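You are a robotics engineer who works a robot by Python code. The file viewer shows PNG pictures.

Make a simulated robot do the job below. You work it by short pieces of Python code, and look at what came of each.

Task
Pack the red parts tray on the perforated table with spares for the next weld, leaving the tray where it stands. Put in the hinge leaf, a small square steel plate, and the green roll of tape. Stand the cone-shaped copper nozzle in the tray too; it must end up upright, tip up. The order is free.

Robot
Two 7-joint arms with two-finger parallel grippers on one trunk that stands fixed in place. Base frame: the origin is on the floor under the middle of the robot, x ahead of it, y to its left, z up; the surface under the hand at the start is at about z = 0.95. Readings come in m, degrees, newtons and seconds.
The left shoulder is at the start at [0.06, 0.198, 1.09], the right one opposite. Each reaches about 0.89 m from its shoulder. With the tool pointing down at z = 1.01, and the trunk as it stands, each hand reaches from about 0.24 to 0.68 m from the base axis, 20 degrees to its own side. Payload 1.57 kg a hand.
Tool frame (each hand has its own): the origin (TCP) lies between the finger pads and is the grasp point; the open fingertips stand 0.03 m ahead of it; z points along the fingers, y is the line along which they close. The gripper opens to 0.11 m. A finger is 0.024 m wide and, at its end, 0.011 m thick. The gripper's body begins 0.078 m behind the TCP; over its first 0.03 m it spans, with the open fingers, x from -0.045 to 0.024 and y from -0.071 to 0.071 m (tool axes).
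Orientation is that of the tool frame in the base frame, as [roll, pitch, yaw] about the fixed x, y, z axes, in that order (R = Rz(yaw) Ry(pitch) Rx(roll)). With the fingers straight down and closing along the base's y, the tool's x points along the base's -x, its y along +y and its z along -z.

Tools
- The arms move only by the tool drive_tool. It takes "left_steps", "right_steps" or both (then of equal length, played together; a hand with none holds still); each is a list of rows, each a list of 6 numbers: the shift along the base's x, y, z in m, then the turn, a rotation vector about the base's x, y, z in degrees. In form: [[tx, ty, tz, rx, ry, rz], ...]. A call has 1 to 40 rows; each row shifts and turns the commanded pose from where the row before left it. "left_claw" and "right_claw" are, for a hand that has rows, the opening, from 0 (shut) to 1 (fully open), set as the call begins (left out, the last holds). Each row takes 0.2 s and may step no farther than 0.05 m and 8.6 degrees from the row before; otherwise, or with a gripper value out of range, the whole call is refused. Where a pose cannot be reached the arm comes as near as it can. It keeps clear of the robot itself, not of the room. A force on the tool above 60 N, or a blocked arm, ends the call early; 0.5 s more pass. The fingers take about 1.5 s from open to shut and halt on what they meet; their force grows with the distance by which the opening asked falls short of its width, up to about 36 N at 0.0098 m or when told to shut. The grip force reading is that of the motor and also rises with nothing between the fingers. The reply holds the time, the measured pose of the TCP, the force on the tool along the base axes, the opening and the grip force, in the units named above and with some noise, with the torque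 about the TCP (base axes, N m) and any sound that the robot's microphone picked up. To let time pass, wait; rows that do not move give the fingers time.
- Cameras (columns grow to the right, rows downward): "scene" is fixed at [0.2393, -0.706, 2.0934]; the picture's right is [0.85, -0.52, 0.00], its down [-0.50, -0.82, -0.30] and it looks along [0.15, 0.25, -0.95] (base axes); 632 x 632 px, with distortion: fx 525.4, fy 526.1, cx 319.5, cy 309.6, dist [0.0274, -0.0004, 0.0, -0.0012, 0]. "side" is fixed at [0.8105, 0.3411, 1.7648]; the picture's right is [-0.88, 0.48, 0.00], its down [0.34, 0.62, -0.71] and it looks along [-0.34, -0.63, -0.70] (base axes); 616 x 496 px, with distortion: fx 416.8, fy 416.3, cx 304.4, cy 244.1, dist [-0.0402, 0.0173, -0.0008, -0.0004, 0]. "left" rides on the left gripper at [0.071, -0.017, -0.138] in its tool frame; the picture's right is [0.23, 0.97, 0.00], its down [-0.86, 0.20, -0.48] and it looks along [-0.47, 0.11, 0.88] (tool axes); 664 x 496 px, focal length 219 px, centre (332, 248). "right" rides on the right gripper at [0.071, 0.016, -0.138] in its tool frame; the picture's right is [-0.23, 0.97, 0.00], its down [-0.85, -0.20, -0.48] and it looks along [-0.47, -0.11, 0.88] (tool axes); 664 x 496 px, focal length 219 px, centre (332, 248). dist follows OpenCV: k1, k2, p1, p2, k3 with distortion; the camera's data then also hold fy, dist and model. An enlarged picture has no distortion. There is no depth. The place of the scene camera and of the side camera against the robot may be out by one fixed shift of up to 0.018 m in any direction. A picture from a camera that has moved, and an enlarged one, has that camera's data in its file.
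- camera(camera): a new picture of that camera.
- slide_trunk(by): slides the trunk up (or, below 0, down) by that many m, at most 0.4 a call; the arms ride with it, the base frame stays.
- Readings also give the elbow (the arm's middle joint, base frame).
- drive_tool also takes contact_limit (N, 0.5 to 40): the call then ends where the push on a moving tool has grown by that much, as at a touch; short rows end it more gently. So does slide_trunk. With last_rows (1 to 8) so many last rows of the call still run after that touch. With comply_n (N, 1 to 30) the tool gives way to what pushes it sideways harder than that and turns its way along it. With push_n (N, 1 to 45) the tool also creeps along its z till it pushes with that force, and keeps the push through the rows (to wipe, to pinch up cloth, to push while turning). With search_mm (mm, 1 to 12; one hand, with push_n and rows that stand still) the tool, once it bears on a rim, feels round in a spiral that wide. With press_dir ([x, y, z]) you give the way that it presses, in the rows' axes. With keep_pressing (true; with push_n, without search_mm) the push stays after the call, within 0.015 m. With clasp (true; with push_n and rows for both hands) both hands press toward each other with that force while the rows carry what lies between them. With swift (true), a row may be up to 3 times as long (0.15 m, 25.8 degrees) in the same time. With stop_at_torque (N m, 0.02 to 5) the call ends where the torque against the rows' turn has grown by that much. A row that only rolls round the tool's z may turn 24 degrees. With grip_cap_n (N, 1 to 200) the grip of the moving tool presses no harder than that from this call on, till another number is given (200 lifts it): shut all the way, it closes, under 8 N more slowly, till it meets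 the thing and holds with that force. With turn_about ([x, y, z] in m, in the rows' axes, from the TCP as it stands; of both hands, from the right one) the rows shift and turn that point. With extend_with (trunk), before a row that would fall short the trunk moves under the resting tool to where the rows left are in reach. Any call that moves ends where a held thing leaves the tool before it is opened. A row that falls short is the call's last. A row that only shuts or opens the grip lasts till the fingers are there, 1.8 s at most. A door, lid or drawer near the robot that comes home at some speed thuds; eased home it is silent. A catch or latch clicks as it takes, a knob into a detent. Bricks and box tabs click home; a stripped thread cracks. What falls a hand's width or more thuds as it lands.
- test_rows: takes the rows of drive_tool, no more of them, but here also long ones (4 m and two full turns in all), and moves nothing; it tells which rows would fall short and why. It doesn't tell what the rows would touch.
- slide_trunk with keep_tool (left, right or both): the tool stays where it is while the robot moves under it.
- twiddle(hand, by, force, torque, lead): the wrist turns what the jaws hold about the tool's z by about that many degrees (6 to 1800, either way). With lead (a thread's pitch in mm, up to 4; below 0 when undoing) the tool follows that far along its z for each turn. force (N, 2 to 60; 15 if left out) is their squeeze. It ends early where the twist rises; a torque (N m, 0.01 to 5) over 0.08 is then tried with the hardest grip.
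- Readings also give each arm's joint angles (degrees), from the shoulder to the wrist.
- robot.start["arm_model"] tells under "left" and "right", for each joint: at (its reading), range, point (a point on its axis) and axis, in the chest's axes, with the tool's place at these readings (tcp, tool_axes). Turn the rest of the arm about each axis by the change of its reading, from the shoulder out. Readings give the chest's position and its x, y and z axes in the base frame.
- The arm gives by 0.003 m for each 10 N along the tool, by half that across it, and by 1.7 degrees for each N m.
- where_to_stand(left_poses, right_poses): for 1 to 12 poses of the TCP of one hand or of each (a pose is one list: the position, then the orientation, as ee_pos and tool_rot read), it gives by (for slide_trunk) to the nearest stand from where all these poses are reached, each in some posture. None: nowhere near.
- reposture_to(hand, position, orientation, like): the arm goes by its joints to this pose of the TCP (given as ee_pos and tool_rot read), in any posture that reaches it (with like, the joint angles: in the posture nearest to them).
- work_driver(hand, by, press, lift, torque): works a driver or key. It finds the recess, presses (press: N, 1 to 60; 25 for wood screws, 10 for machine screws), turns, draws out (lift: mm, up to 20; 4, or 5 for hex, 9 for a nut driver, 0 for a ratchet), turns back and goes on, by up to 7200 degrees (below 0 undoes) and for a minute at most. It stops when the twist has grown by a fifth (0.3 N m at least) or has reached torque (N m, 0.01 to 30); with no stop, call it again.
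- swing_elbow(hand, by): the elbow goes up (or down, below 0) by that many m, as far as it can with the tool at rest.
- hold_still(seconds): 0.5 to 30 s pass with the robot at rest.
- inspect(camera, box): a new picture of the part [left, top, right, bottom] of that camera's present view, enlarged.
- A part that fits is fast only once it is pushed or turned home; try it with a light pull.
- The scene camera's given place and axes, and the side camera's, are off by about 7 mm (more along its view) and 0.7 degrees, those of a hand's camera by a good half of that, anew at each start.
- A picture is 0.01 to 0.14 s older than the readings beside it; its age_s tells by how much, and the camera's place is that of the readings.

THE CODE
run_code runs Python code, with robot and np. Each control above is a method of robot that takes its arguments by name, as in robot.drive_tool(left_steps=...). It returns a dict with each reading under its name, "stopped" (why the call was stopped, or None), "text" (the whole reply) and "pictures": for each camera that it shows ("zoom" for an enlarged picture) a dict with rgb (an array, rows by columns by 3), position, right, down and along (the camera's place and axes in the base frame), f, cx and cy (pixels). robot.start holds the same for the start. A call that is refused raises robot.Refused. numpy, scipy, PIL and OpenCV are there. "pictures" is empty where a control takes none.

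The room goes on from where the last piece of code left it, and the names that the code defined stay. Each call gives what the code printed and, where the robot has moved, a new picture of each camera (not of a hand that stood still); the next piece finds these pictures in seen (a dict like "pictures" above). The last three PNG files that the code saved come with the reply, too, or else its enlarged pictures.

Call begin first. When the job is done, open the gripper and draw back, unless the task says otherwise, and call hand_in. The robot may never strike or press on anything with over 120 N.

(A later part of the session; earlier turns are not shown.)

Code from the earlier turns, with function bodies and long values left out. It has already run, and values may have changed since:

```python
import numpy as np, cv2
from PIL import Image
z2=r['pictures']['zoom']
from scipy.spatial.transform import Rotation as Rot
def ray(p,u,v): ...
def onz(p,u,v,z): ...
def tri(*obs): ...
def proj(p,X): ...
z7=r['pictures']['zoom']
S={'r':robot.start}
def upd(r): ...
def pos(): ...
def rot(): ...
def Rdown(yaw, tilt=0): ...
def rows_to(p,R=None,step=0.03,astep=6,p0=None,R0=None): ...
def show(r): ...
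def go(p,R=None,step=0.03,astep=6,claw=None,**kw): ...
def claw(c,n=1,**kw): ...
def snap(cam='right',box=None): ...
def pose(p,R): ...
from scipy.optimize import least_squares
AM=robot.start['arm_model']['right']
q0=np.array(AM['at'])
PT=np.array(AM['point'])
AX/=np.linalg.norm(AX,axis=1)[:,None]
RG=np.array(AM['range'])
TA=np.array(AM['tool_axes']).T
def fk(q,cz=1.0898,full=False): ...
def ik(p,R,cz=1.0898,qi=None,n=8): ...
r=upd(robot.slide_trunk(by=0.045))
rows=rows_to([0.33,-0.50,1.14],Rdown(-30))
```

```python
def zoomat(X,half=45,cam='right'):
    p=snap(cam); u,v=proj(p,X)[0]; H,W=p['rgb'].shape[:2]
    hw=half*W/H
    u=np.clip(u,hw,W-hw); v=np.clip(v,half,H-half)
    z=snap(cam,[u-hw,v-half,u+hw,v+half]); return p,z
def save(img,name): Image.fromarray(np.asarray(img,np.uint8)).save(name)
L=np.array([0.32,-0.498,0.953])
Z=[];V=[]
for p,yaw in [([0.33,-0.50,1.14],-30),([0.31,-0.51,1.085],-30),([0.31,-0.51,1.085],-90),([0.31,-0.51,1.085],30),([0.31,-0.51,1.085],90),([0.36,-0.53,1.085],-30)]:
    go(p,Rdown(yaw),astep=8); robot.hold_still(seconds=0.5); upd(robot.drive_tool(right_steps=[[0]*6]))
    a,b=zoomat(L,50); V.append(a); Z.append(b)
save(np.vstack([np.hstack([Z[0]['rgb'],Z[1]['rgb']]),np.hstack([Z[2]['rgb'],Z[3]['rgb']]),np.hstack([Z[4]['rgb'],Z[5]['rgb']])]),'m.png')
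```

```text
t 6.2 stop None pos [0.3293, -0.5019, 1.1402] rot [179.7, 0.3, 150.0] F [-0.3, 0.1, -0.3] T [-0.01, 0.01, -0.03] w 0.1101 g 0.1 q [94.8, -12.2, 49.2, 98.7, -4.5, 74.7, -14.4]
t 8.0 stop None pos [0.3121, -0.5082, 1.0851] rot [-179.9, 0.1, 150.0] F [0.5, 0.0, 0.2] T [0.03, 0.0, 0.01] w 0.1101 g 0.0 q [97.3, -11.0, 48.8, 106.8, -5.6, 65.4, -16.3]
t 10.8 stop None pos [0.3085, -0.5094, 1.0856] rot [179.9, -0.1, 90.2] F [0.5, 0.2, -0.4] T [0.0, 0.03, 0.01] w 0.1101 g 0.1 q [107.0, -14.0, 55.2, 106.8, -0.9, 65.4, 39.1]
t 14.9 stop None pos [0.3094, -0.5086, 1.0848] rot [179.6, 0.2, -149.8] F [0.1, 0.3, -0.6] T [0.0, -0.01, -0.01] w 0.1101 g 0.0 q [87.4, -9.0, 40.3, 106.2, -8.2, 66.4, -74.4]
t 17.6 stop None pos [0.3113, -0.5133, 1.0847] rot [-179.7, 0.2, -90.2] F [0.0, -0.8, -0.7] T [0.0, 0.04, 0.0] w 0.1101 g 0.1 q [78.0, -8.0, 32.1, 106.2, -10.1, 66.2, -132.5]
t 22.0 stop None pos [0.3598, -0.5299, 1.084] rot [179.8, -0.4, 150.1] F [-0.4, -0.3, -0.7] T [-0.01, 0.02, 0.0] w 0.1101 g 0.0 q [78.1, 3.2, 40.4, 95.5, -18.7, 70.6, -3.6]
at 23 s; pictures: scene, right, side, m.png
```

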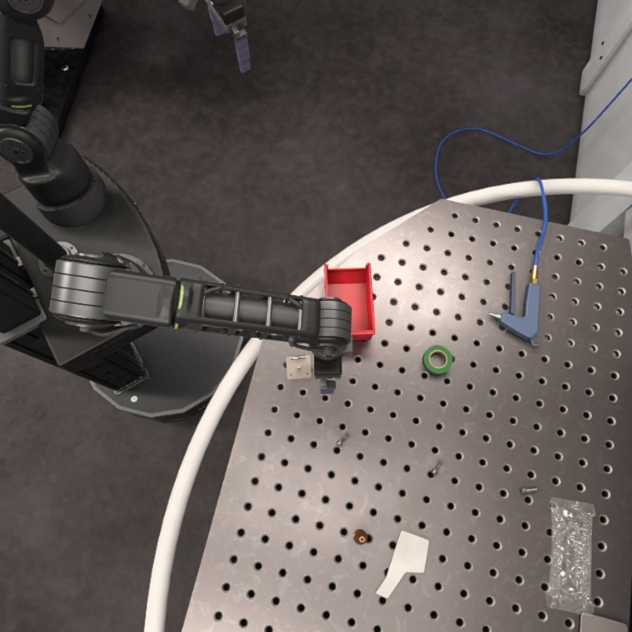

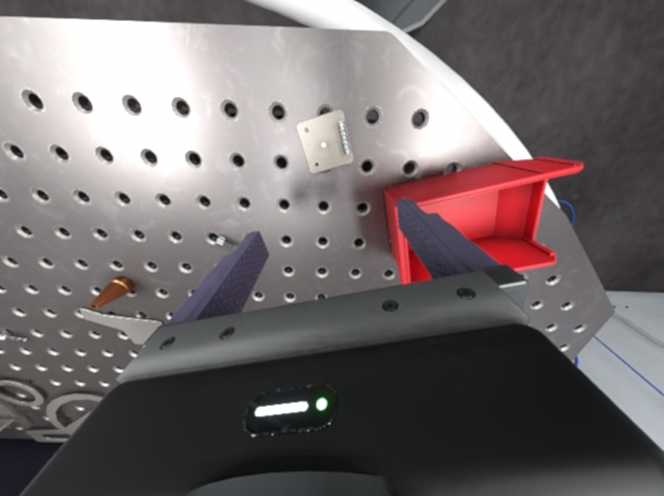

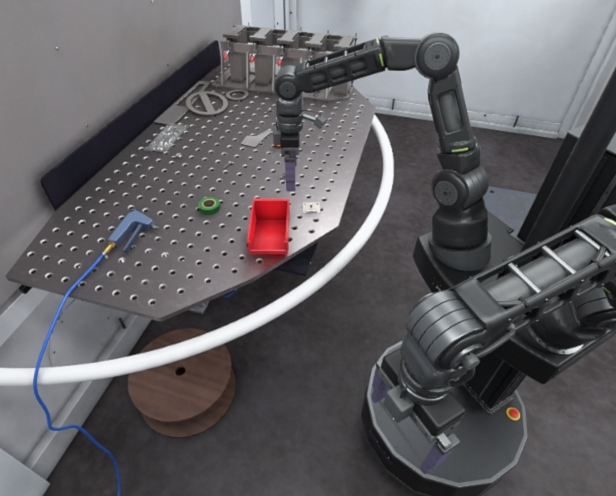

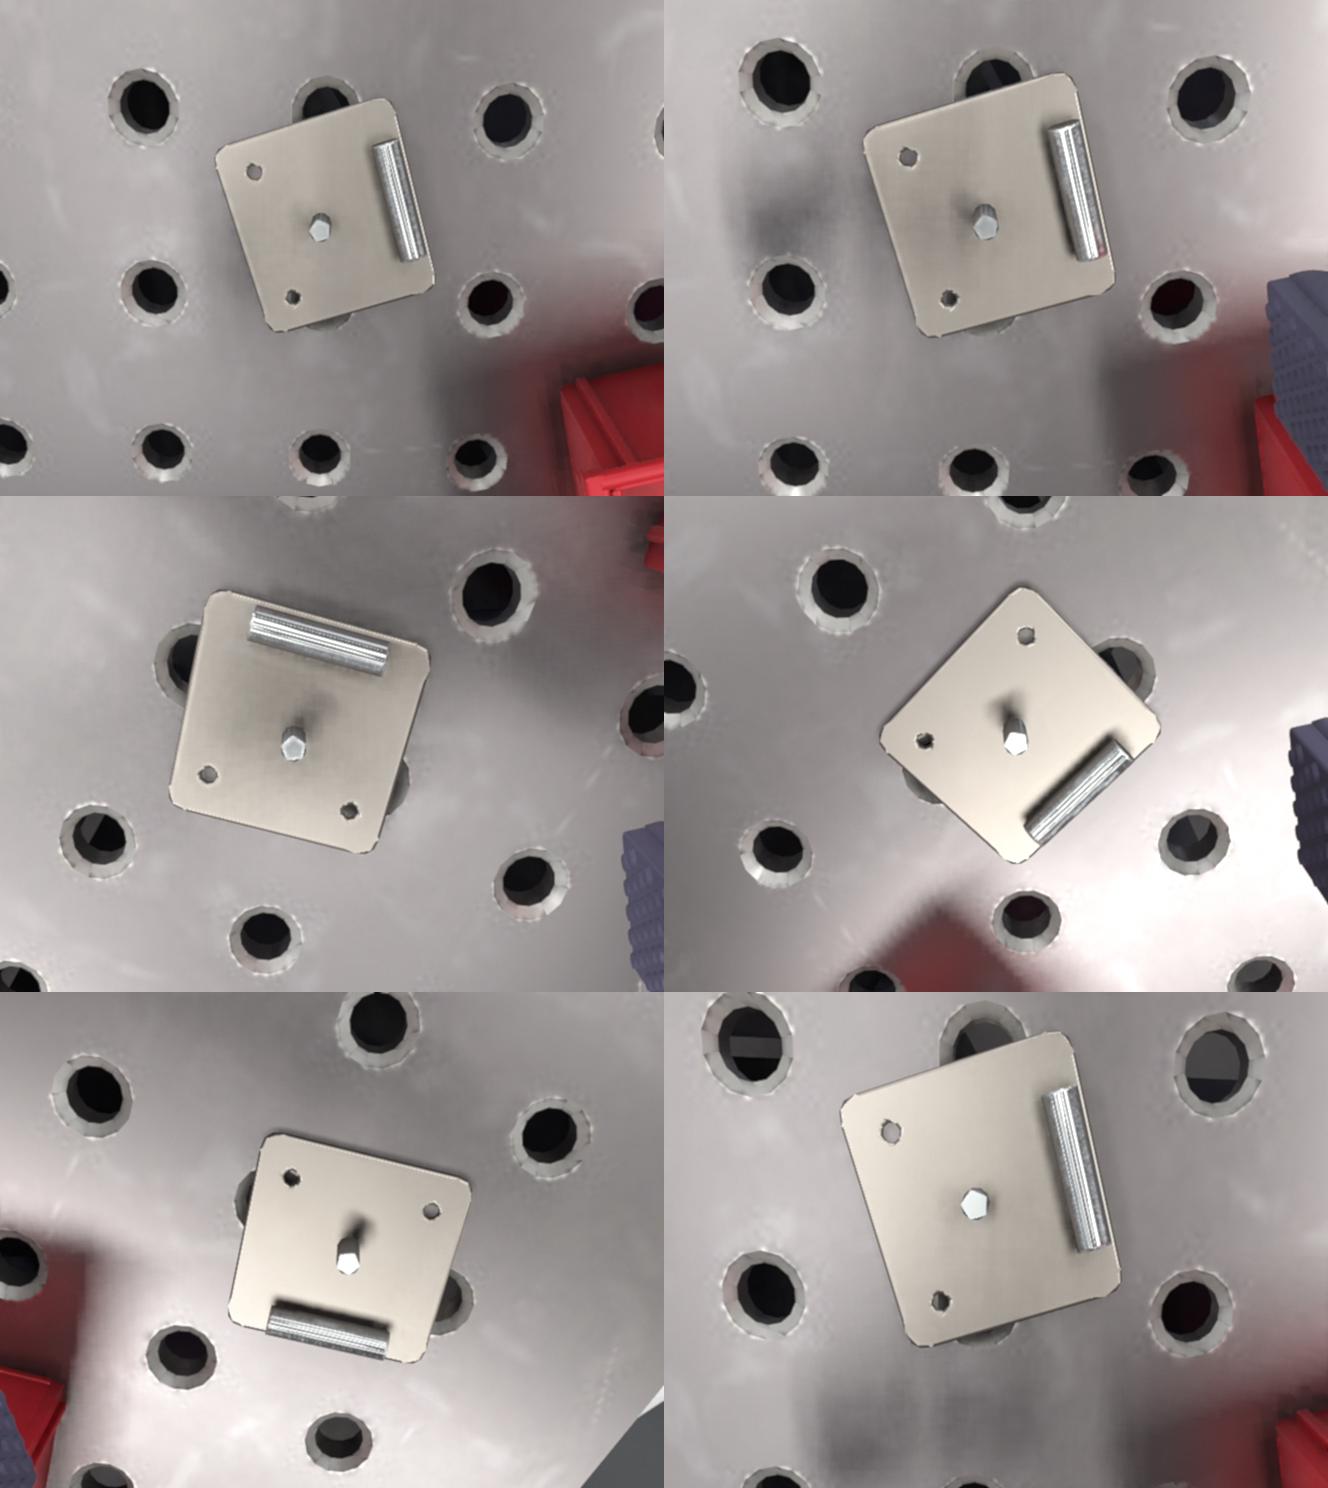

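```python
off=[(0,0),(664,0),(0,496),(664,496),(0,992),(664,992)]
F={'A':[(254,171),(907,156),(207,774),(1026,635),(431,1210),(890,1131)],
'B':[(292,297),(949,298),(349,810),(924,740),(291,1178),(940,1301)],
'S':[(319,229),(985,226),(293,747),(1016,743),(348,1263),(974,1204)],
'H1':[(143,106),(780,82),(97,841),None,(551,1136),(747,1047)],
'H2':[(509,121),(1208,98),None,(1194,841),(338,1442),(1219,1065)],
'H3':[(154,291),(787,292),(265,939),(837,589),(378,1025),(763,1294)],
'H4':[(491,303),(1178,306),(494,594),(1026,920),(181,1356),(1190,1312)]}
OB={k:[(Z[i],o[0]-off[i][0],o[1]-off[i][1]) for i,o in enumerate(v) if o] for k,v in F.items()}
for k,v in OB.items(): print(k,tri(*v))
def corr(p,c):
    q=dict(p); C=np.stack([p['right'],p['down'],p['along']],1)
    q['position']=p['position']+C@c[:3]; C2=C@Rot.from_rotvec(c[3:6]).as_matrix()
    q['right'],q['down'],q['along']=C2.T; return q
names=list(OB)
def res(x):
    out=[]
    for j,k in enumerate(names):
        X=x[6+3*j:9+3*j]
        for p,u,v in OB[k]: out+=list((proj(corr(p,x[:6]),X)[0]-[u,v])/3)
    return np.r_[out,x[:3]/0.004,x[3:6]/np.radians(0.4)]
x0=np.r_[np.zeros(6),np.concatenate([tri(*OB[k])[0] for k in names])]
s=least_squares(res,x0,x_scale=0.01); print(s.x[:3],np.degrees(s.x[3:6]),np.std(s.fun)*3)
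print(np.sqrt(np.diag(np.linalg.inv(s.jac.T@s.jac)))[:9])
for j,k in enumerate(names): print(k,s.x[6+3*j:9+3*j])
HC=s.x[:6]
print(np.round(s.fun*3,1))
```

```text
A (array([ 0.2898, -0.4993,  0.9504]), [0.001, 0.0014, 0.0025, 0.0024, 0.0043, 0.0023])
B (array([ 0.3223, -0.516 ,  0.951 ]), [0.0013, 0.0013, 0.0024, 0.0023, 0.0043, 0.0023])
S (array([ 0.3126, -0.495 ,  0.9633]), [0.0014, 0.0014, 0.0023, 0.0025, 0.0042, 0.0023])
H1 (array([ 0.2565, -0.5102,  0.946 ]), [0.0006, 0.0006, 0.0022, 0.0043, 0.0019])
H2 (array([ 0.3298, -0.4384,  0.948 ]), [0.0014, 0.0019, 0.0018, 0.0038, 0.0026])
H3 (array([ 0.293 , -0.5459,  0.9486]), [0.0012, 0.0011, 0.0023, 0.0023, 0.0043, 0.0025])
H4 (array([ 0.3654, -0.4744,  0.9474]), [0.0014, 0.0011, 0.002, 0.0023, 0.0041, 0.0026])
[0.0045 0.0008 0.0007] [-0.1353 -0.4743  0.3773] 2.5190205132839987
[0.0012 0.0021 0.0036 0.0043 0.0042 0.0046 0.0004 0.0004 0.0043]
A [ 0.2915 -0.498   0.9549]
B [ 0.3234 -0.5147  0.9554]
S [ 0.314  -0.4939  0.9675]
H1 [ 0.259  -0.5088  0.9505]
H2 [ 0.3313 -0.4377  0.9514]
H3 [ 0.2943 -0.544   0.9529]
H4 [ 0.3658 -0.4742  0.9526]
[-1.3  0.5 -1.2  3.3  1.7 -3.9 -3.5 -4.5  2.5  4.6  1.3 -0.  -0.3  0.4 -1.9  3.1  1.4 -3.2 -3.  -3.8  2.6  3.5  1.4  0.3 -0.4  1.2 -1.5  3.7  0.6
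 -3.8 -3.4 -4.7  2.3  4.1  1.4 -0.2 -1.7  1.2 -3.4  2.7  2.8 -4.2  1.3  0.7  0.6 -2.2 -0.  -0.7 -0.6  2.9 -2.8 -3.7  1.8  2.   3.4 -0.6 -1.5  1.6
 -1.4  2.3  1.5 -3.7 -2.6 -3.8  2.6  3.7  2.   1.1 -1.4  1.4 -2.4  2.8 -0.3 -3.7 -3.  -3.6  2.8  3.1  2.4  1.1  3.4  0.6  0.5 -1.  -3.6  2.8]
at 23 s; pictures: none, as the robot has not moved
```

```python
_snap=snap
def snap(cam='right',box=None):
    p=_snap(cam,box)
    return corr(p,HC) if cam=='right' else p
def settle(): return upd(robot.drive_tool(right_steps=[[0]*6]*2))
T=np.array([0.475,-0.435,0.99])
go([0.36,-0.53,1.12],Rdown(-30))
TZ=[]
for p,yaw in [([0.51,-0.45,1.12],-30),([0.50,-0.39,1.12],60),([0.46,-0.47,1.12],-120)]:
    rows=rows_to(p,Rdown(yaw),astep=8); t=robot.test_rows(right_steps=rows)['text']; print(t)
    if 'every row' not in t: continue
    go(p,Rdown(yaw),astep=8); settle()
    a,b=zoomat(T,110); TZ.append(b)
for i,b in enumerate(TZ): save(b['rgb'],f't{i}.png')
```

```text
t 23.6 stop None pos [0.359, -0.5291, 1.121] rot [180.0, 0.2, 149.9] F [0.0, -0.1, -0.2] T [-0.02, 0.04, 0.01] w 0.1101 g 0.0 q [77.4, 1.0, 39.9, 91.7, -16.8, 75.4, -4.9]
every row is in reach
t 25.3 stop None pos [0.5105, -0.4504, 1.1201] rot [180.0, -0.1, 150.0] F [-0.4, 0.0, -0.7] T [0.01, -0.01, -0.02] w 0.1101 g 0.1 q [7.9, 20.8, -16.3, 71.6, -12.8, 80.7, 8.5]
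every row is in reach
t 28.6 stop None pos [0.4999, -0.3918, 1.1187] rot [179.9, -0.2, -119.7] F [0.4, -0.2, -1.1] T [0.02, -0.04, -0.03] w 0.1101 g 0.1 q [10.4, 14.8, -3.3, 82.8, -19.3, 78.3, -70.6]
every row is in reach
t 34.0 stop None pos [0.4615, -0.4695, 1.1219] rot [-179.4, 0.0, 59.8] F [0.2, 0.5, 0.2] T [-0.01, 0.0, 0.01] w 0.1101 g 0.1 q [2.7, 13.3, -25.5, 81.1, -12.4, 78.1, 94.7]
at 35 s; pictures: scene, right, side, t0.png, t1.png, t2.png
```

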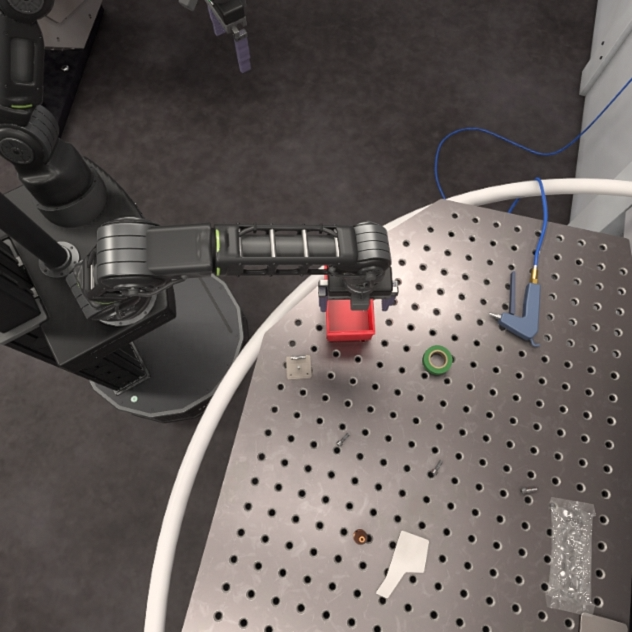

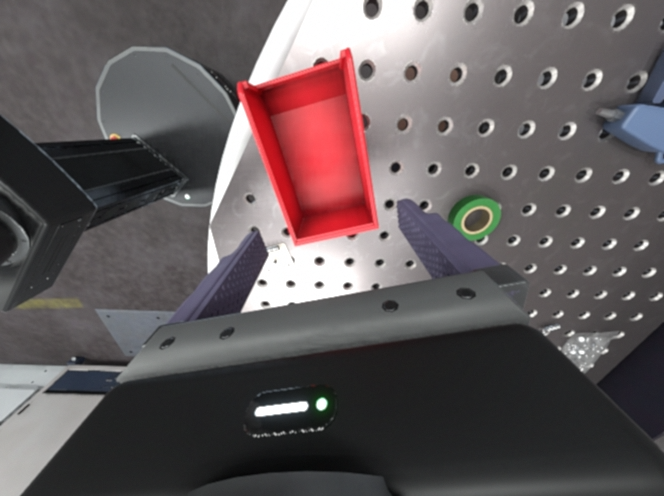

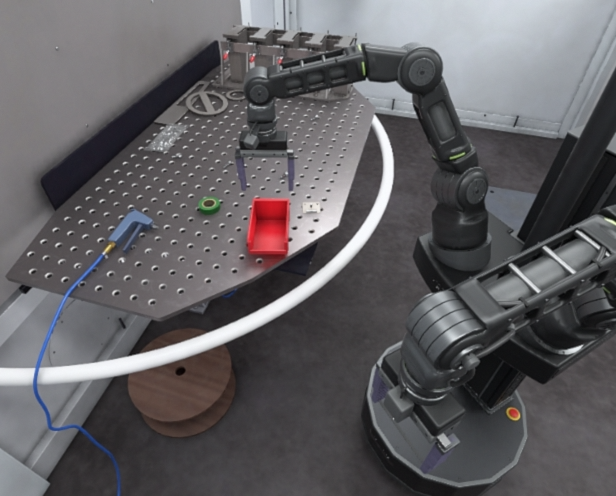

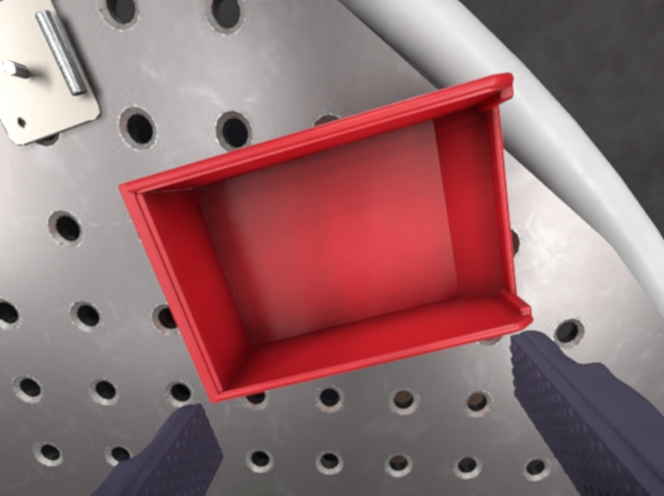

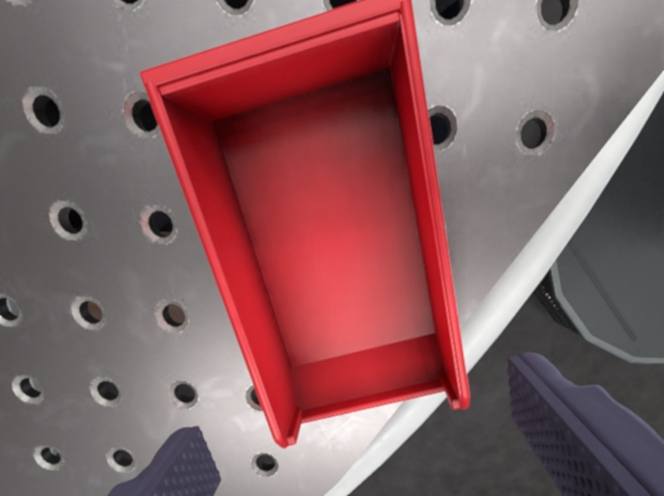

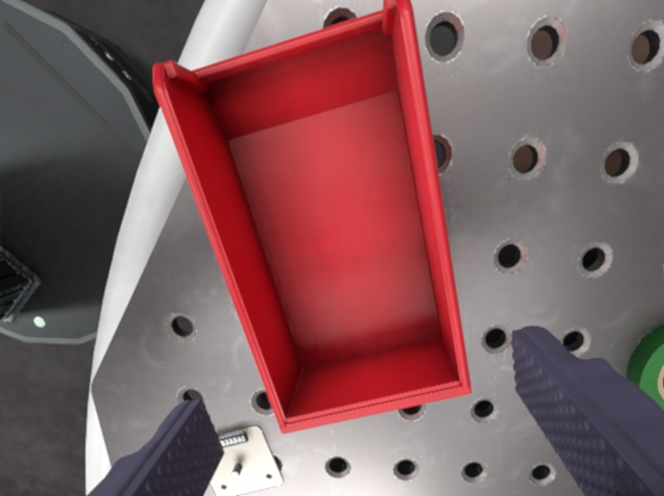

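```python
t0,t1,t2=TZ
C={}
C['floor_back_near']=tri((t0,196,190),(t1,390,70),(t2,301,369))
C['floor_back_far']=tri((t0,249,346),(t1,216,122),(t2,442,338))
C['floor_front_near']=tri((t0,434,120),(t2,229,139),(t1,437,334))
C['floor_front_far']=tri((t0,458,297),(t2,399,92),(t1,292,366))
C['rim_back_near_out']=tri((t0,119,186),(t2,283,433))
C['rim_back_far_out']=tri((t0,213,402),(t1,141,73),(t2,471,392))
C['rim_back_near_in']=tri((t0,142,194),(t1,399,20),(t2,287,418))
C['rim_back_far_in']=tri((t0,224,390),(t1,162,95),(t2,458,380))
C['post_near']=tri((t0,508,77),(t1,465,403),(t2,159,68))
C['post_far']=tri((t0,528,322),(t1,283,443))
C['lip_near']=tri((t0,496,108),(t1,445,390),(t2,197,73))
C['lip_far']=tri((t0,511,291),(t1,301,416),(t2,384,16))
for k,v in C.items(): print(k,v)
a=(C['floor_front_near'][0]+C['floor_front_far'][0]-C['floor_back_near'][0]-C['floor_back_far'][0]); print(np.degrees(np.arctan2(a[1],a[0])))
TO=(C['floor_back_near'][0]+C['floor_back_far'][0])/2; TO[2]=0
eu=np.r_[a[:2]/np.linalg.norm(a[:2]),0]; ev=np.array([eu[1],-eu[0],0])
def uv(X): d=np.array(X)-TO; return np.array([d@eu,d@ev,X[2]])
def xy(u,v,z): return TO+u*eu+v*ev+[0,0,z]
for k,v in C.items(): print(k,uv(v[0]))
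zc=corr(Z[5],HC)
pts=[onz(zc,u-664,v-992,0.955) for u,v in [(836,1102),(1072,1026),(1126,1290),(913,1351)]]
print(np.array(pts),np.mean(pts,0),[np.linalg.norm(pts[i]-pts[i-1]) for i in range(4)])
print('knuckle',tri((zc,1059-664,1092-992),(corr(Z[2],HC),254,624-496),(corr(Z[4],HC),388,1346-992)),tri((zc,1093-664,1248-992),(corr(Z[2],HC),386,658-496),(corr(Z[4],HC),270,1320-992)))
p,tz=zoomat([0.58,-0.637,0.965],40); save(tz['rgb'],'tape.png')
print('tape dia scene',np.linalg.norm(onz(z7,177,306,0.972)-onz(z7,479,306,0.972)),'inner',np.linalg.norm(onz(z7,244,306,0.972)-onz(z7,412,306,0.972)))
print('noz dia',np.linalg.norm(onz(z2,209,297,0.962)-onz(z2,299,297,0.962)))
```

```text
floor_back_near (array([ 0.4033, -0.472 ,  0.9581]), [0.0012, 0.0013, 0.0012])
floor_back_far (array([ 0.4809, -0.5195,  0.953 ]), [0.0003, 0.0022, 0.0021])
floor_front_near (array([ 0.468 , -0.3572,  0.9504]), [0.0009, 0.002, 0.0021])
floor_front_far (array([ 0.5477, -0.4049,  0.9519]), [0.0009, 0.0018, 0.0017])
rim_back_near_out (array([ 0.3926, -0.4798,  1.0209]), [0.0009, 0.0009])
rim_back_far_out (array([ 0.4822, -0.5299,  1.022 ]), [0.0011, 0.0009, 0.0013])
rim_back_near_in (array([ 0.4009, -0.4745,  1.0216]), [0.0008, 0.0014, 0.0014])
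rim_back_far_in (array([ 0.4817, -0.5197,  1.0234]), [0.0011, 0.0007, 0.0011])
post_near (array([ 0.4764, -0.3344,  1.0103]), [0.0007, 0.0012, 0.0013])
post_far (array([ 0.5619, -0.3859,  1.0171]), [0.001, 0.001])
lip_near (array([ 0.4831, -0.3385,  0.9855]), [0.001, 0.0019, 0.0017])
lip_far (array([ 0.5596, -0.3811,  0.9735]), [0.0008, 0.0007, 0.001])
60.17717627970983
floor_back_near [ 0.0013 -0.0455  0.9581]
floor_back_far [-0.0013  0.0455  0.953 ]
floor_front_near [ 0.1331 -0.0464  0.9504]
floor_front_far [0.1313 0.0464 0.9519]
rim_back_near_out [-0.0108 -0.0509  1.0209]
rim_back_far_out [-0.0097  0.0518  1.022 ]
rim_back_near_in [-0.0021 -0.0463  1.0216]
rim_back_far_in [-0.0011  0.0463  1.0234]
post_near [ 0.157  -0.0505  1.0103]
post_far [0.1549 0.0493 1.0171]
lip_near [ 0.1568 -0.0426  0.9855]
lip_far [0.1579 0.0449 0.9735]
[[ 0.2796 -0.5026  0.955 ]
 [ 0.3041 -0.4567  0.955 ]
 [ 0.3509 -0.4821  0.955 ]
 [ 0.3266 -0.5276  0.955 ]] [ 0.3153 -0.4923  0.955 ] [np.float64(0.05323102655018466), np.float64(0.05205883853281457), np.float64(0.05331448482909168), np.float64(0.051540231218228885)]
knuckle (array([ 0.3108, -0.4673,  0.9591]), [0.0005, 0.0005, 0.0004]) (array([ 0.3387, -0.4818,  0.9587]), [0.0002, 0.0001, 0.0])
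tape dia scene 0.06215572312125433 inner 0.034576693656856665
noz dia 0.028244349397923522
at 35 s; pictures: tape.png
```

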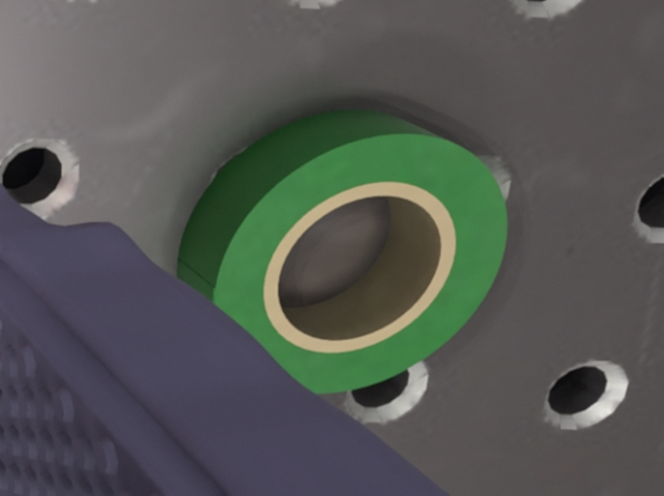

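```python
f1=snap('side',[225,135,310,203])
print(f1['f'],np.linalg.norm(pos()-f1['position']))
```

```text
3011.3 1.0919082287445223
at 35 s; pictures: 131_zoom.png
```

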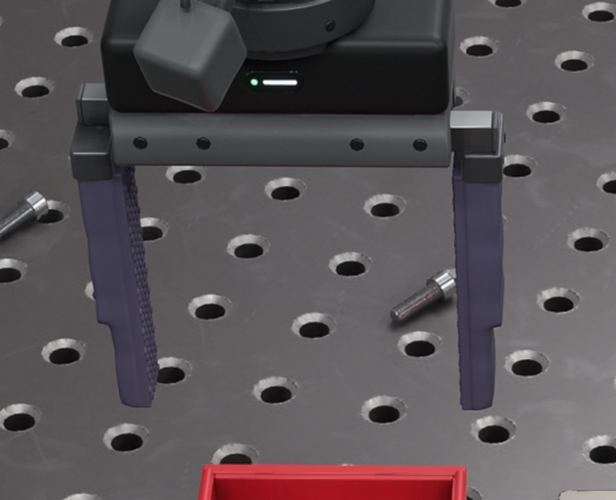

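```python
def fine(p,R,n=3,tol=0.0006,atol=0.3):
    for i in range(n):
        e=np.array(p)-pos(); a=(R*rot().inv()).as_rotvec(degrees=True)
        if np.linalg.norm(e)<tol and np.linalg.norm(a)<atol: break
        upd(robot.drive_tool(right_steps=[list(map(float,np.r_[e,a]*0.8)),[0]*6]))
    show(S['r'])
ST=np.array([0.3145,-0.4937,0.9675]); RL=Rdown(-118.5)
go([ST[0],ST[1],1.10],RL,claw=0.22)
go([ST[0],ST[1],1.01],RL,step=0.02)
fine([ST[0],ST[1],1.01],RL)
p,z=zoomat(ST,45)
print(proj(z,ST))
```

```text
t 36.2 stop None pos [0.3124, -0.4946, 1.1005] rot [179.6, -0.3, 61.5] F [-0.5, -0.4, -0.4] T [-0.01, 0.02, -0.01] w 0.0245 g 0.1 q [6.3, -10.9, -28.8, 107.6, -22.5, 70.9, 88.6]
t 38.2 stop None pos [0.3175, -0.4937, 1.0091] rot [-179.9, 0.3, 61.5] F [0.7, 0.1, -1.0] T [0.02, -0.01, 0.0] w 0.0245 g 0.1 q [8.8, -2.6, -32.7, 115.3, -20.3, 54.9, 86.8]
t 39.8 stop None pos [0.3158, -0.493, 1.0096] rot [179.7, 0.3, 61.5] F [0.2, -0.3, 0.0] T [0.0, -0.01, 0.03] w 0.0245 g 0.1 q [9.0, -3.0, -32.8, 115.6, -20.5, 54.6, 86.8]
[[334.5615 250.9288]]
at 40 s; pictures: scene, right, side, 138_zoom.png
```

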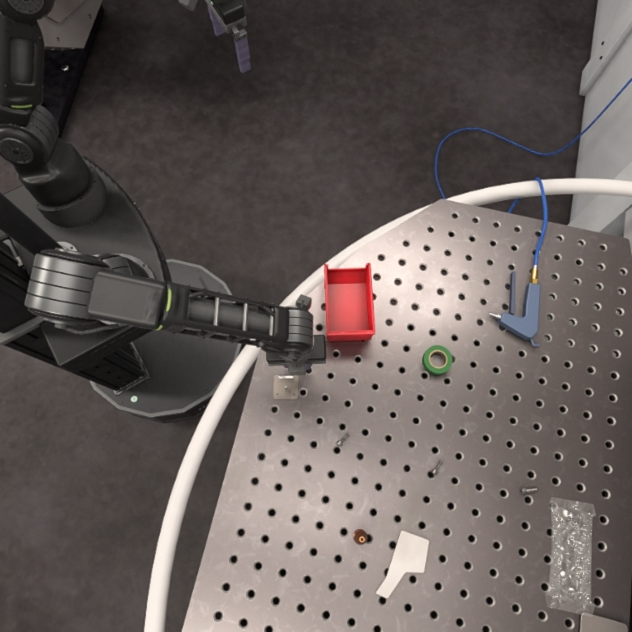

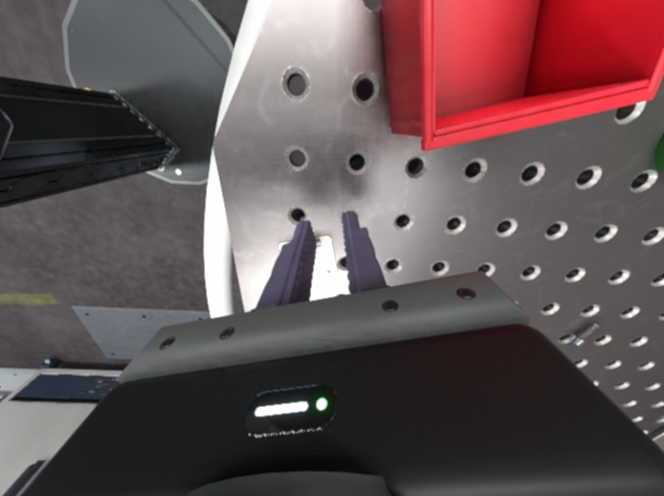

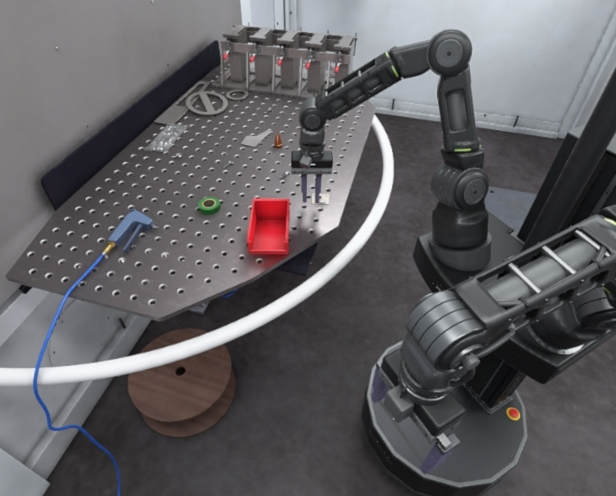

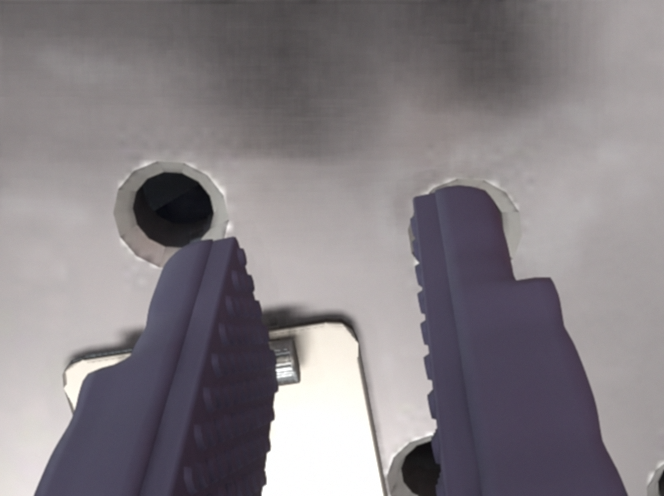

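```python
print(onz(seen['scene'],286,387,0.955)-onz(seen['scene'],299,367,0.955))
go([ST[0],ST[1],1.085],RL,claw=0.6)
L2=np.array([0.3145,-0.4937,0.955])+onz(seen['scene'],286,387,0.955)-onz(seen['scene'],299,367,0.955)
go([L2[0]+0.015,L2[1]-0.01,1.06],Rdown(-30),astep=8); settle()
p,za=zoomat(L2,50); save(za['rgb'],'a.png')
s1=snap('scene',[255,345,335,425]); save(s1['rgb'],'b.png')
```

```text
[-0.0464 -0.0231  0.    ]
t 41.0 stop None pos [0.3151, -0.492, 1.0857] rot [-179.9, -0.2, 61.4] F [-0.1, 0.3, -0.2] T [-0.02, -0.01, 0.0] w 0.066 g 0.0 q [7.3, -9.3, -28.7, 108.5, -21.8, 68.9, 88.3]
t 43.8 stop None pos [0.2829, -0.5281, 1.0602] rot [179.8, 0.0, 150.3] F [-0.4, -0.2, -1.0] T [-0.02, 0.0, -0.02] w 0.066 g 0.1 q [-2.1, -10.0, -45.6, 109.3, -23.5, 65.1, -6.6]
at 44 s; pictures: scene, right, side, a.png, b.png
```

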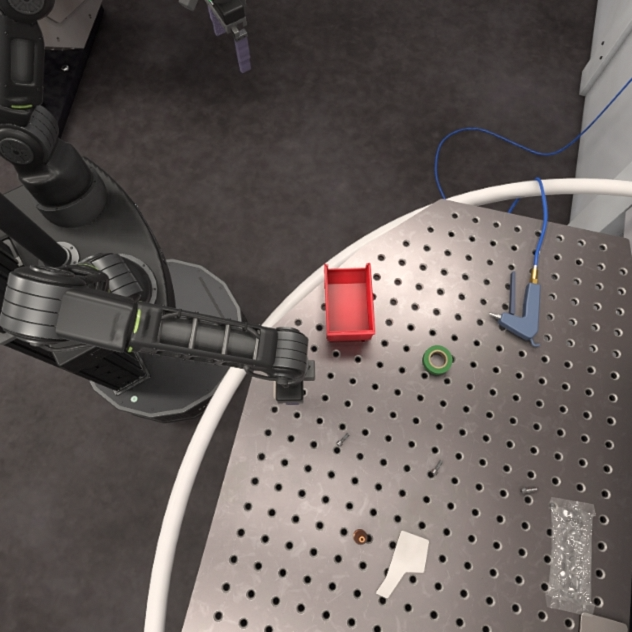

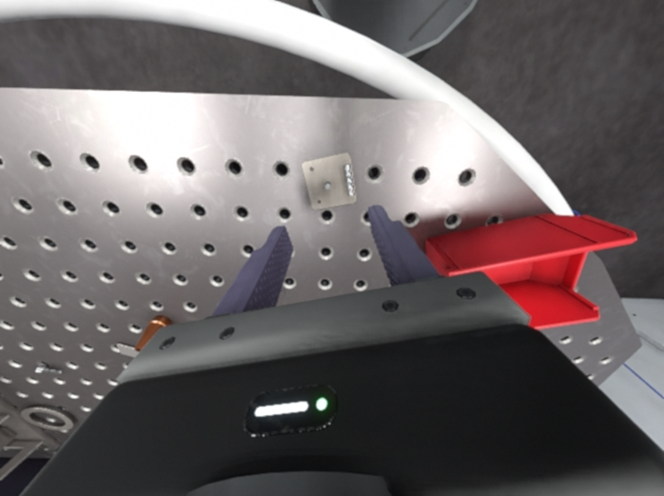

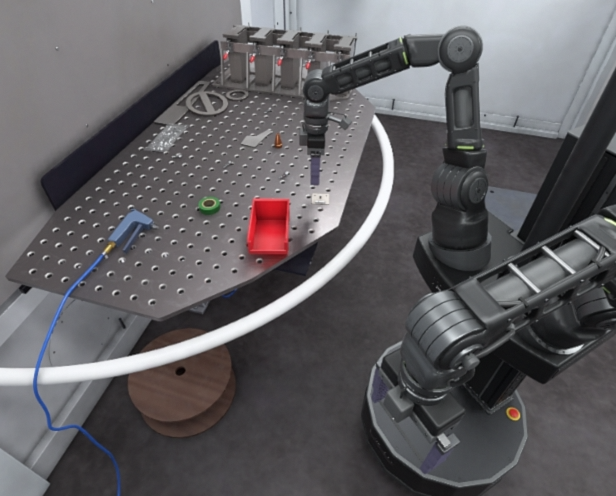

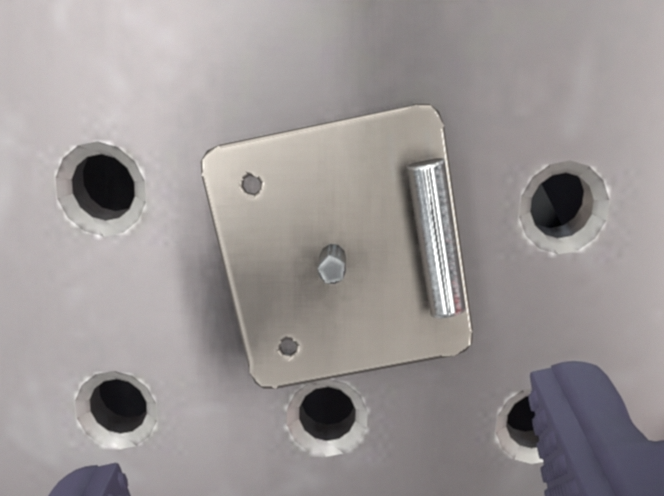

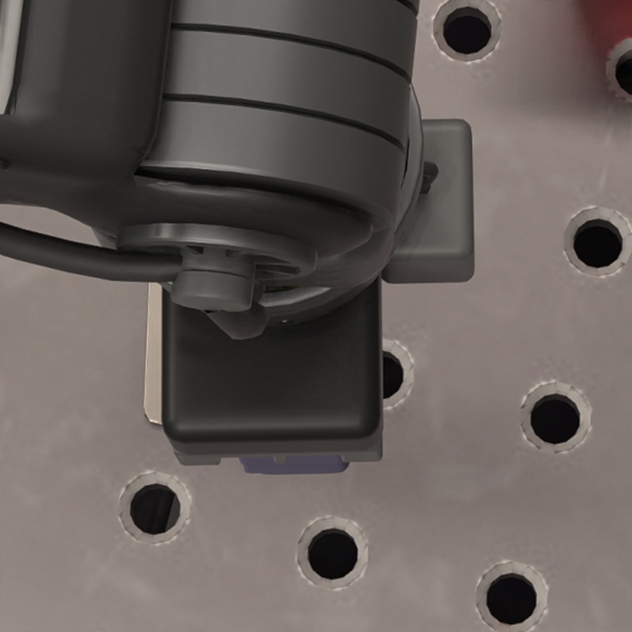

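```python
pts=np.array([onz(za,u,v,0.955) for u,v in [(199,151),(436,101),(475,351),(256,391)]]); print(pts,pts.mean(0))
A=onz(za,251,183,0.955);B=onz(za,288,346,0.955); ST=onz(za,331,269,0.9675); print(A,B,ST,np.degrees(np.arctan2(*(B-A)[[1,0]])))
d=(pts[3]-pts[0])+(pts[2]-pts[1]); ang=np.degrees(np.arctan2(d[1],d[0])); print(ang)
RL=Rdown(ang-90)
go([ST[0],ST[1],1.06],RL,claw=0.25,astep=8)
go([ST[0],ST[1],1.012],RL,step=0.015)
fine([ST[0],ST[1],1.012],RL)
p,z=zoomat(ST,45)
print(proj(z,ST))
```

```text
[[ 0.2333 -0.5232  0.955 ]
 [ 0.2605 -0.4805  0.955 ]
 [ 0.3064 -0.5091  0.955 ]
 [ 0.2783 -0.5525  0.955 ]] [ 0.2696 -0.5163  0.955 ]
[ 0.2453 -0.5199  0.955 ] [ 0.2759 -0.5394  0.955 ] [ 0.2683 -0.518   0.9675] -32.5947297093079
-32.47873814137591
t 47.0 stop None pos [0.2681, -0.5193, 1.0601] rot [-179.8, 0.0, 57.5] F [-0.4, 0.1, -1.1] T [-0.01, 0.03, 0.02] w 0.028 g 0.0 q [12.0, -11.5, -32.7, 112.4, -22.5, 64.6, 85.1]
t 48.2 stop None pos [0.2674, -0.5179, 1.0121] rot [-179.9, 0.0, 57.6] F [-0.1, 0.0, 0.4] T [0.0, 0.0, -0.03] w 0.028 g 0.0 q [13.2, -7.2, -35.5, 116.8, -21.0, 55.3, 83.2]
t 49.9 stop None pos [0.2676, -0.5167, 1.0118] rot [-180.0, 0.0, 57.7] F [0.1, -0.9, -0.4] T [0.03, -0.01, -0.04] w 0.028 g 0.1 q [13.2, -7.3, -35.4, 117.1, -21.2, 55.1, 83.5]
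[[333.6757 252.6459]]
at 50 s; pictures: scene, right, side, 153_zoom.png
```

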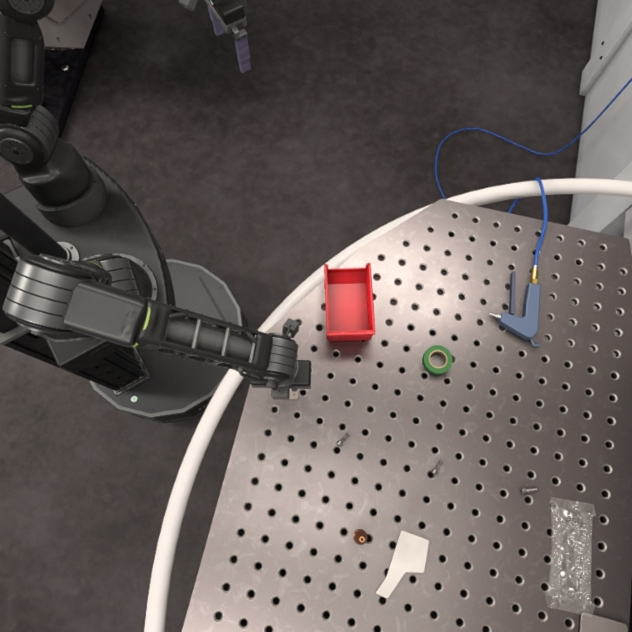

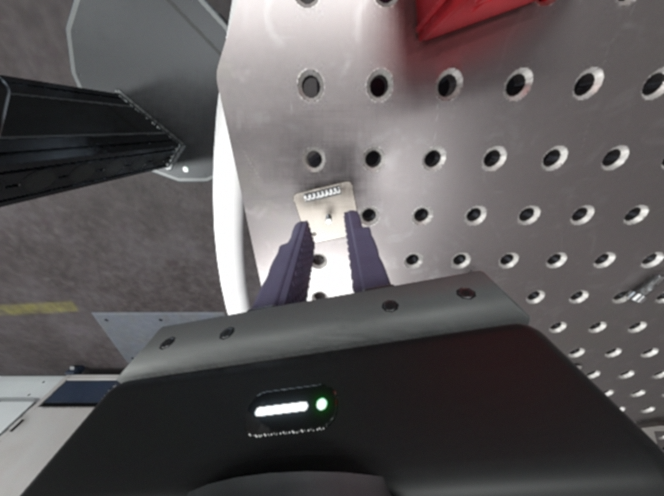

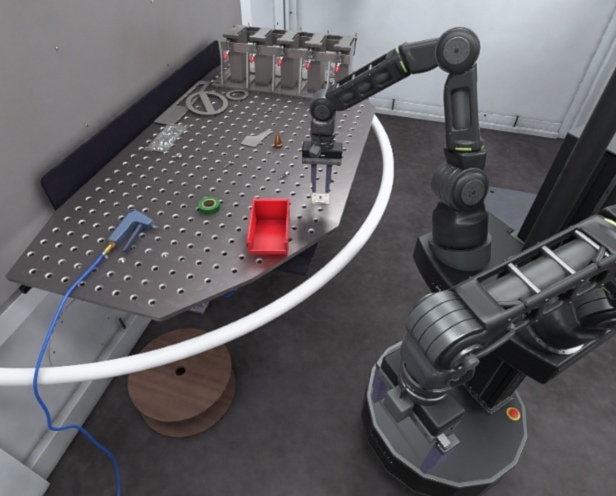

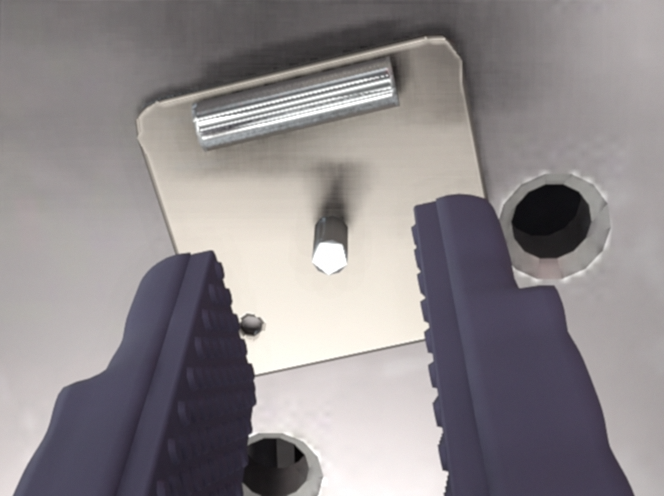

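```python
ST=onz(z,329,257,0.9675); print(ST)
e=ST-pos(); e[2]=0
r=upd(robot.drive_tool(right_steps=[[float(e[0]*0.5),float(e[1]*0.5),-0.015,0,0,0],[0]*6])); show(r)
r=upd(robot.drive_tool(right_steps=[[0,0,-0.001,0,0,0]]*20,contact_limit=3)); show(r)
p,z=zoomat(ST,45)
s1=snap('side',[296,175,346,215])
```

```text
[ 0.2672 -0.5179  0.9675]
t 50.5 stop None pos [0.2663, -0.5173, 0.9961] rot [-180.0, 0.0, 57.7] F [0.0, -0.3, -0.2] T [0.01, -0.02, -0.01] w 0.028 g 0.0 q [13.7, -5.5, -36.4, 118.2, -20.2, 52.2, 82.4]
t 54.2 stop stopped in row 16 (right hand): the force on the tool changed by as much as was asked; the commanded pose now lies on the row's line, as far along as the tool got pos [0.2689, -0.5175, 0.981] rot [-180.0, 0.0, 57.7] F [0.6, 0.4, -0.7] T [-0.01, -0.02, -0.01] w 0.028 g 0.1 q [14.1, -3.5, -37.1, 118.8, -19.1, 49.5, 81.5]
at 54 s; pictures: scene, right, side, 158_zoom.png, 159_zoom.png
```

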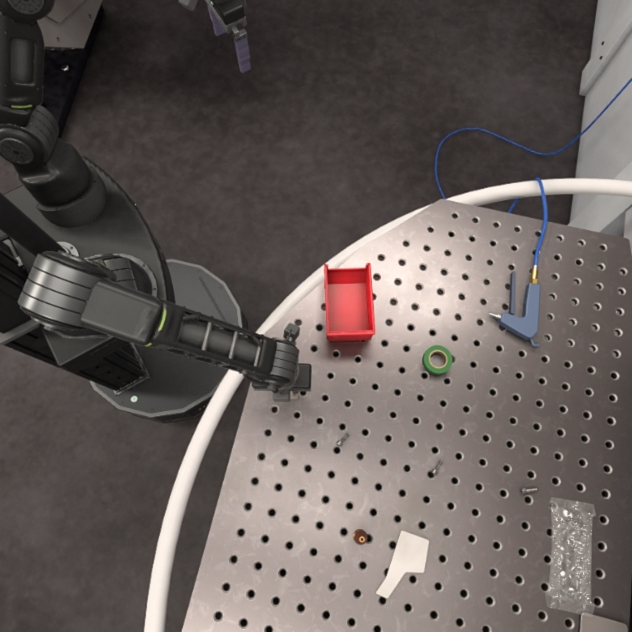

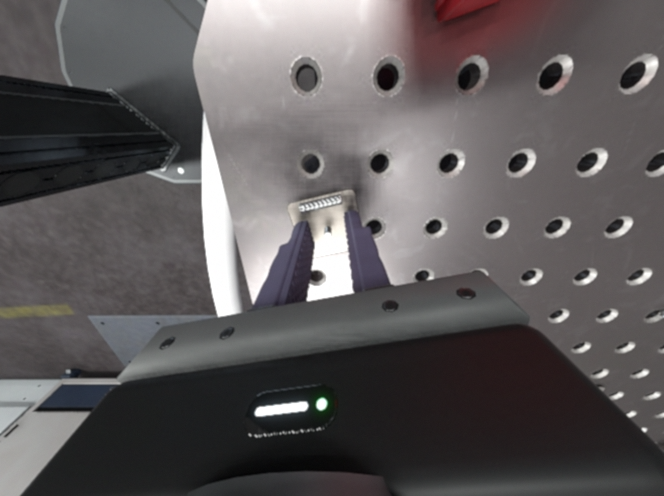

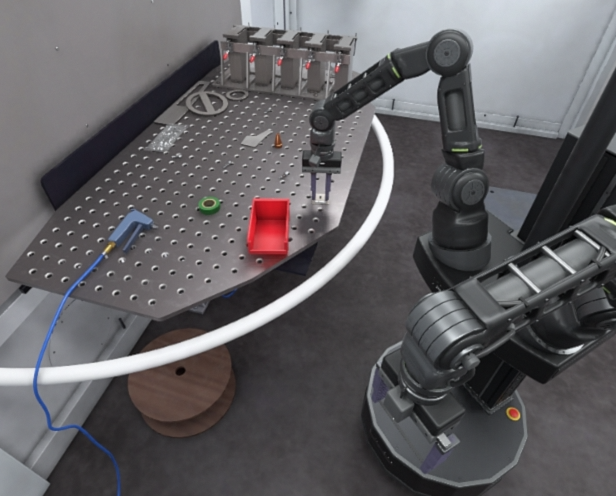

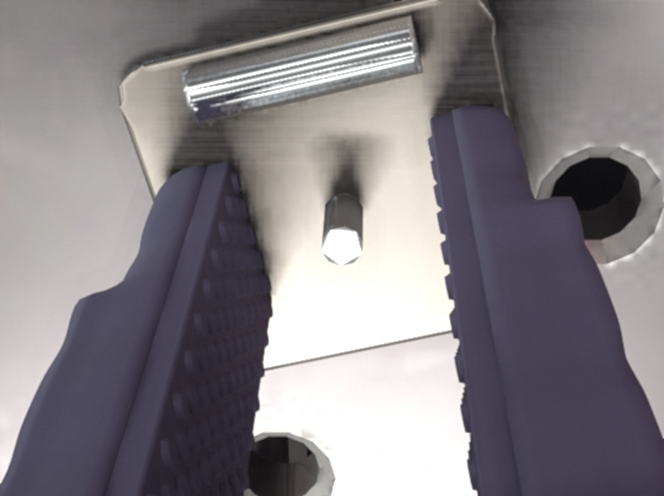

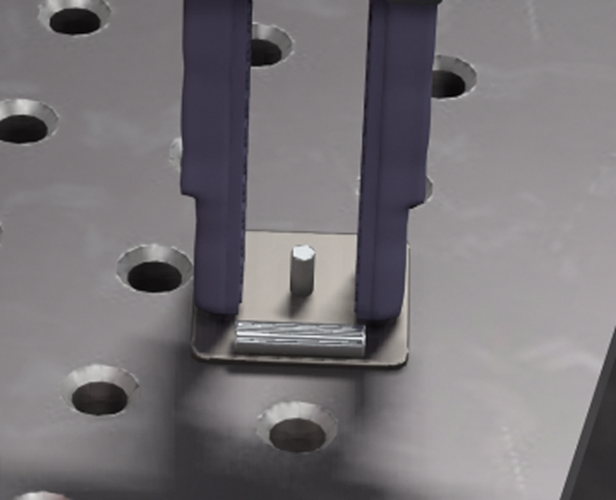

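```python
r=upd(robot.drive_tool(right_steps=[[0,0,0.001,0,0,0],[0]*6])); show(r)
claw(0.0,n=1,grip_cap_n=25); settle(); show(S['r'])
ZG=pos()[2]
go(pos()+[0,0,0.025],None,step=0.005); settle(); show(S['r'])
p,z=zoomat(pos()-[0,0,0.03],45)
s1=snap('side',[296,170,346,210])
```

```text
t 54.9 stop None pos [0.2683, -0.5173, 0.9831] rot [-180.0, 0.0, 57.7] F [-0.1, -0.4, -0.2] T [-0.05, -0.02, -0.05] w 0.028 g 0.1 q [14.0, -3.6, -37.0, 118.8, -19.2, 49.7, 81.6]
t 56.4 stop None pos [0.2677, -0.5176, 0.9826] rot [179.9, 0.1, 57.2] F [-0.7, 0.2, 3.7] T [-0.01, -0.02, -0.02] w 0.0046 g 36.2 q [14.1, -3.5, -37.1, 118.7, -19.0, 49.6, 82.0]
t 57.1 stop None pos [0.2677, -0.5177, 0.9826] rot [180.0, 0.0, 57.1] F [-0.7, 0.3, 3.0] T [0.02, -0.02, -0.01] w 0.0046 g 22.1 q [14.1, -3.4, -37.1, 118.6, -19.0, 49.7, 81.9]
t 58.9 stop None pos [0.2668, -0.5175, 1.0102] rot [180.0, 0.0, 57.2] F [0.4, 0.5, -0.9] T [0.03, 0.03, 0.0] w 0.0046 g 21.8 q [13.7, -7.1, -35.4, 117.3, -20.9, 54.6, 83.6]
t 59.4 stop None pos [0.2669, -0.5175, 1.0101] rot [180.0, 0.0, 57.2] F [-0.7, -0.1, -0.6] T [0.02, 0.01, -0.03] w 0.0046 g 22.0 q [13.7, -7.0, -35.4, 117.3, -20.9, 54.6, 83.6]
at 59 s; pictures: scene, right, side, 167_zoom.png, 168_zoom.png
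```

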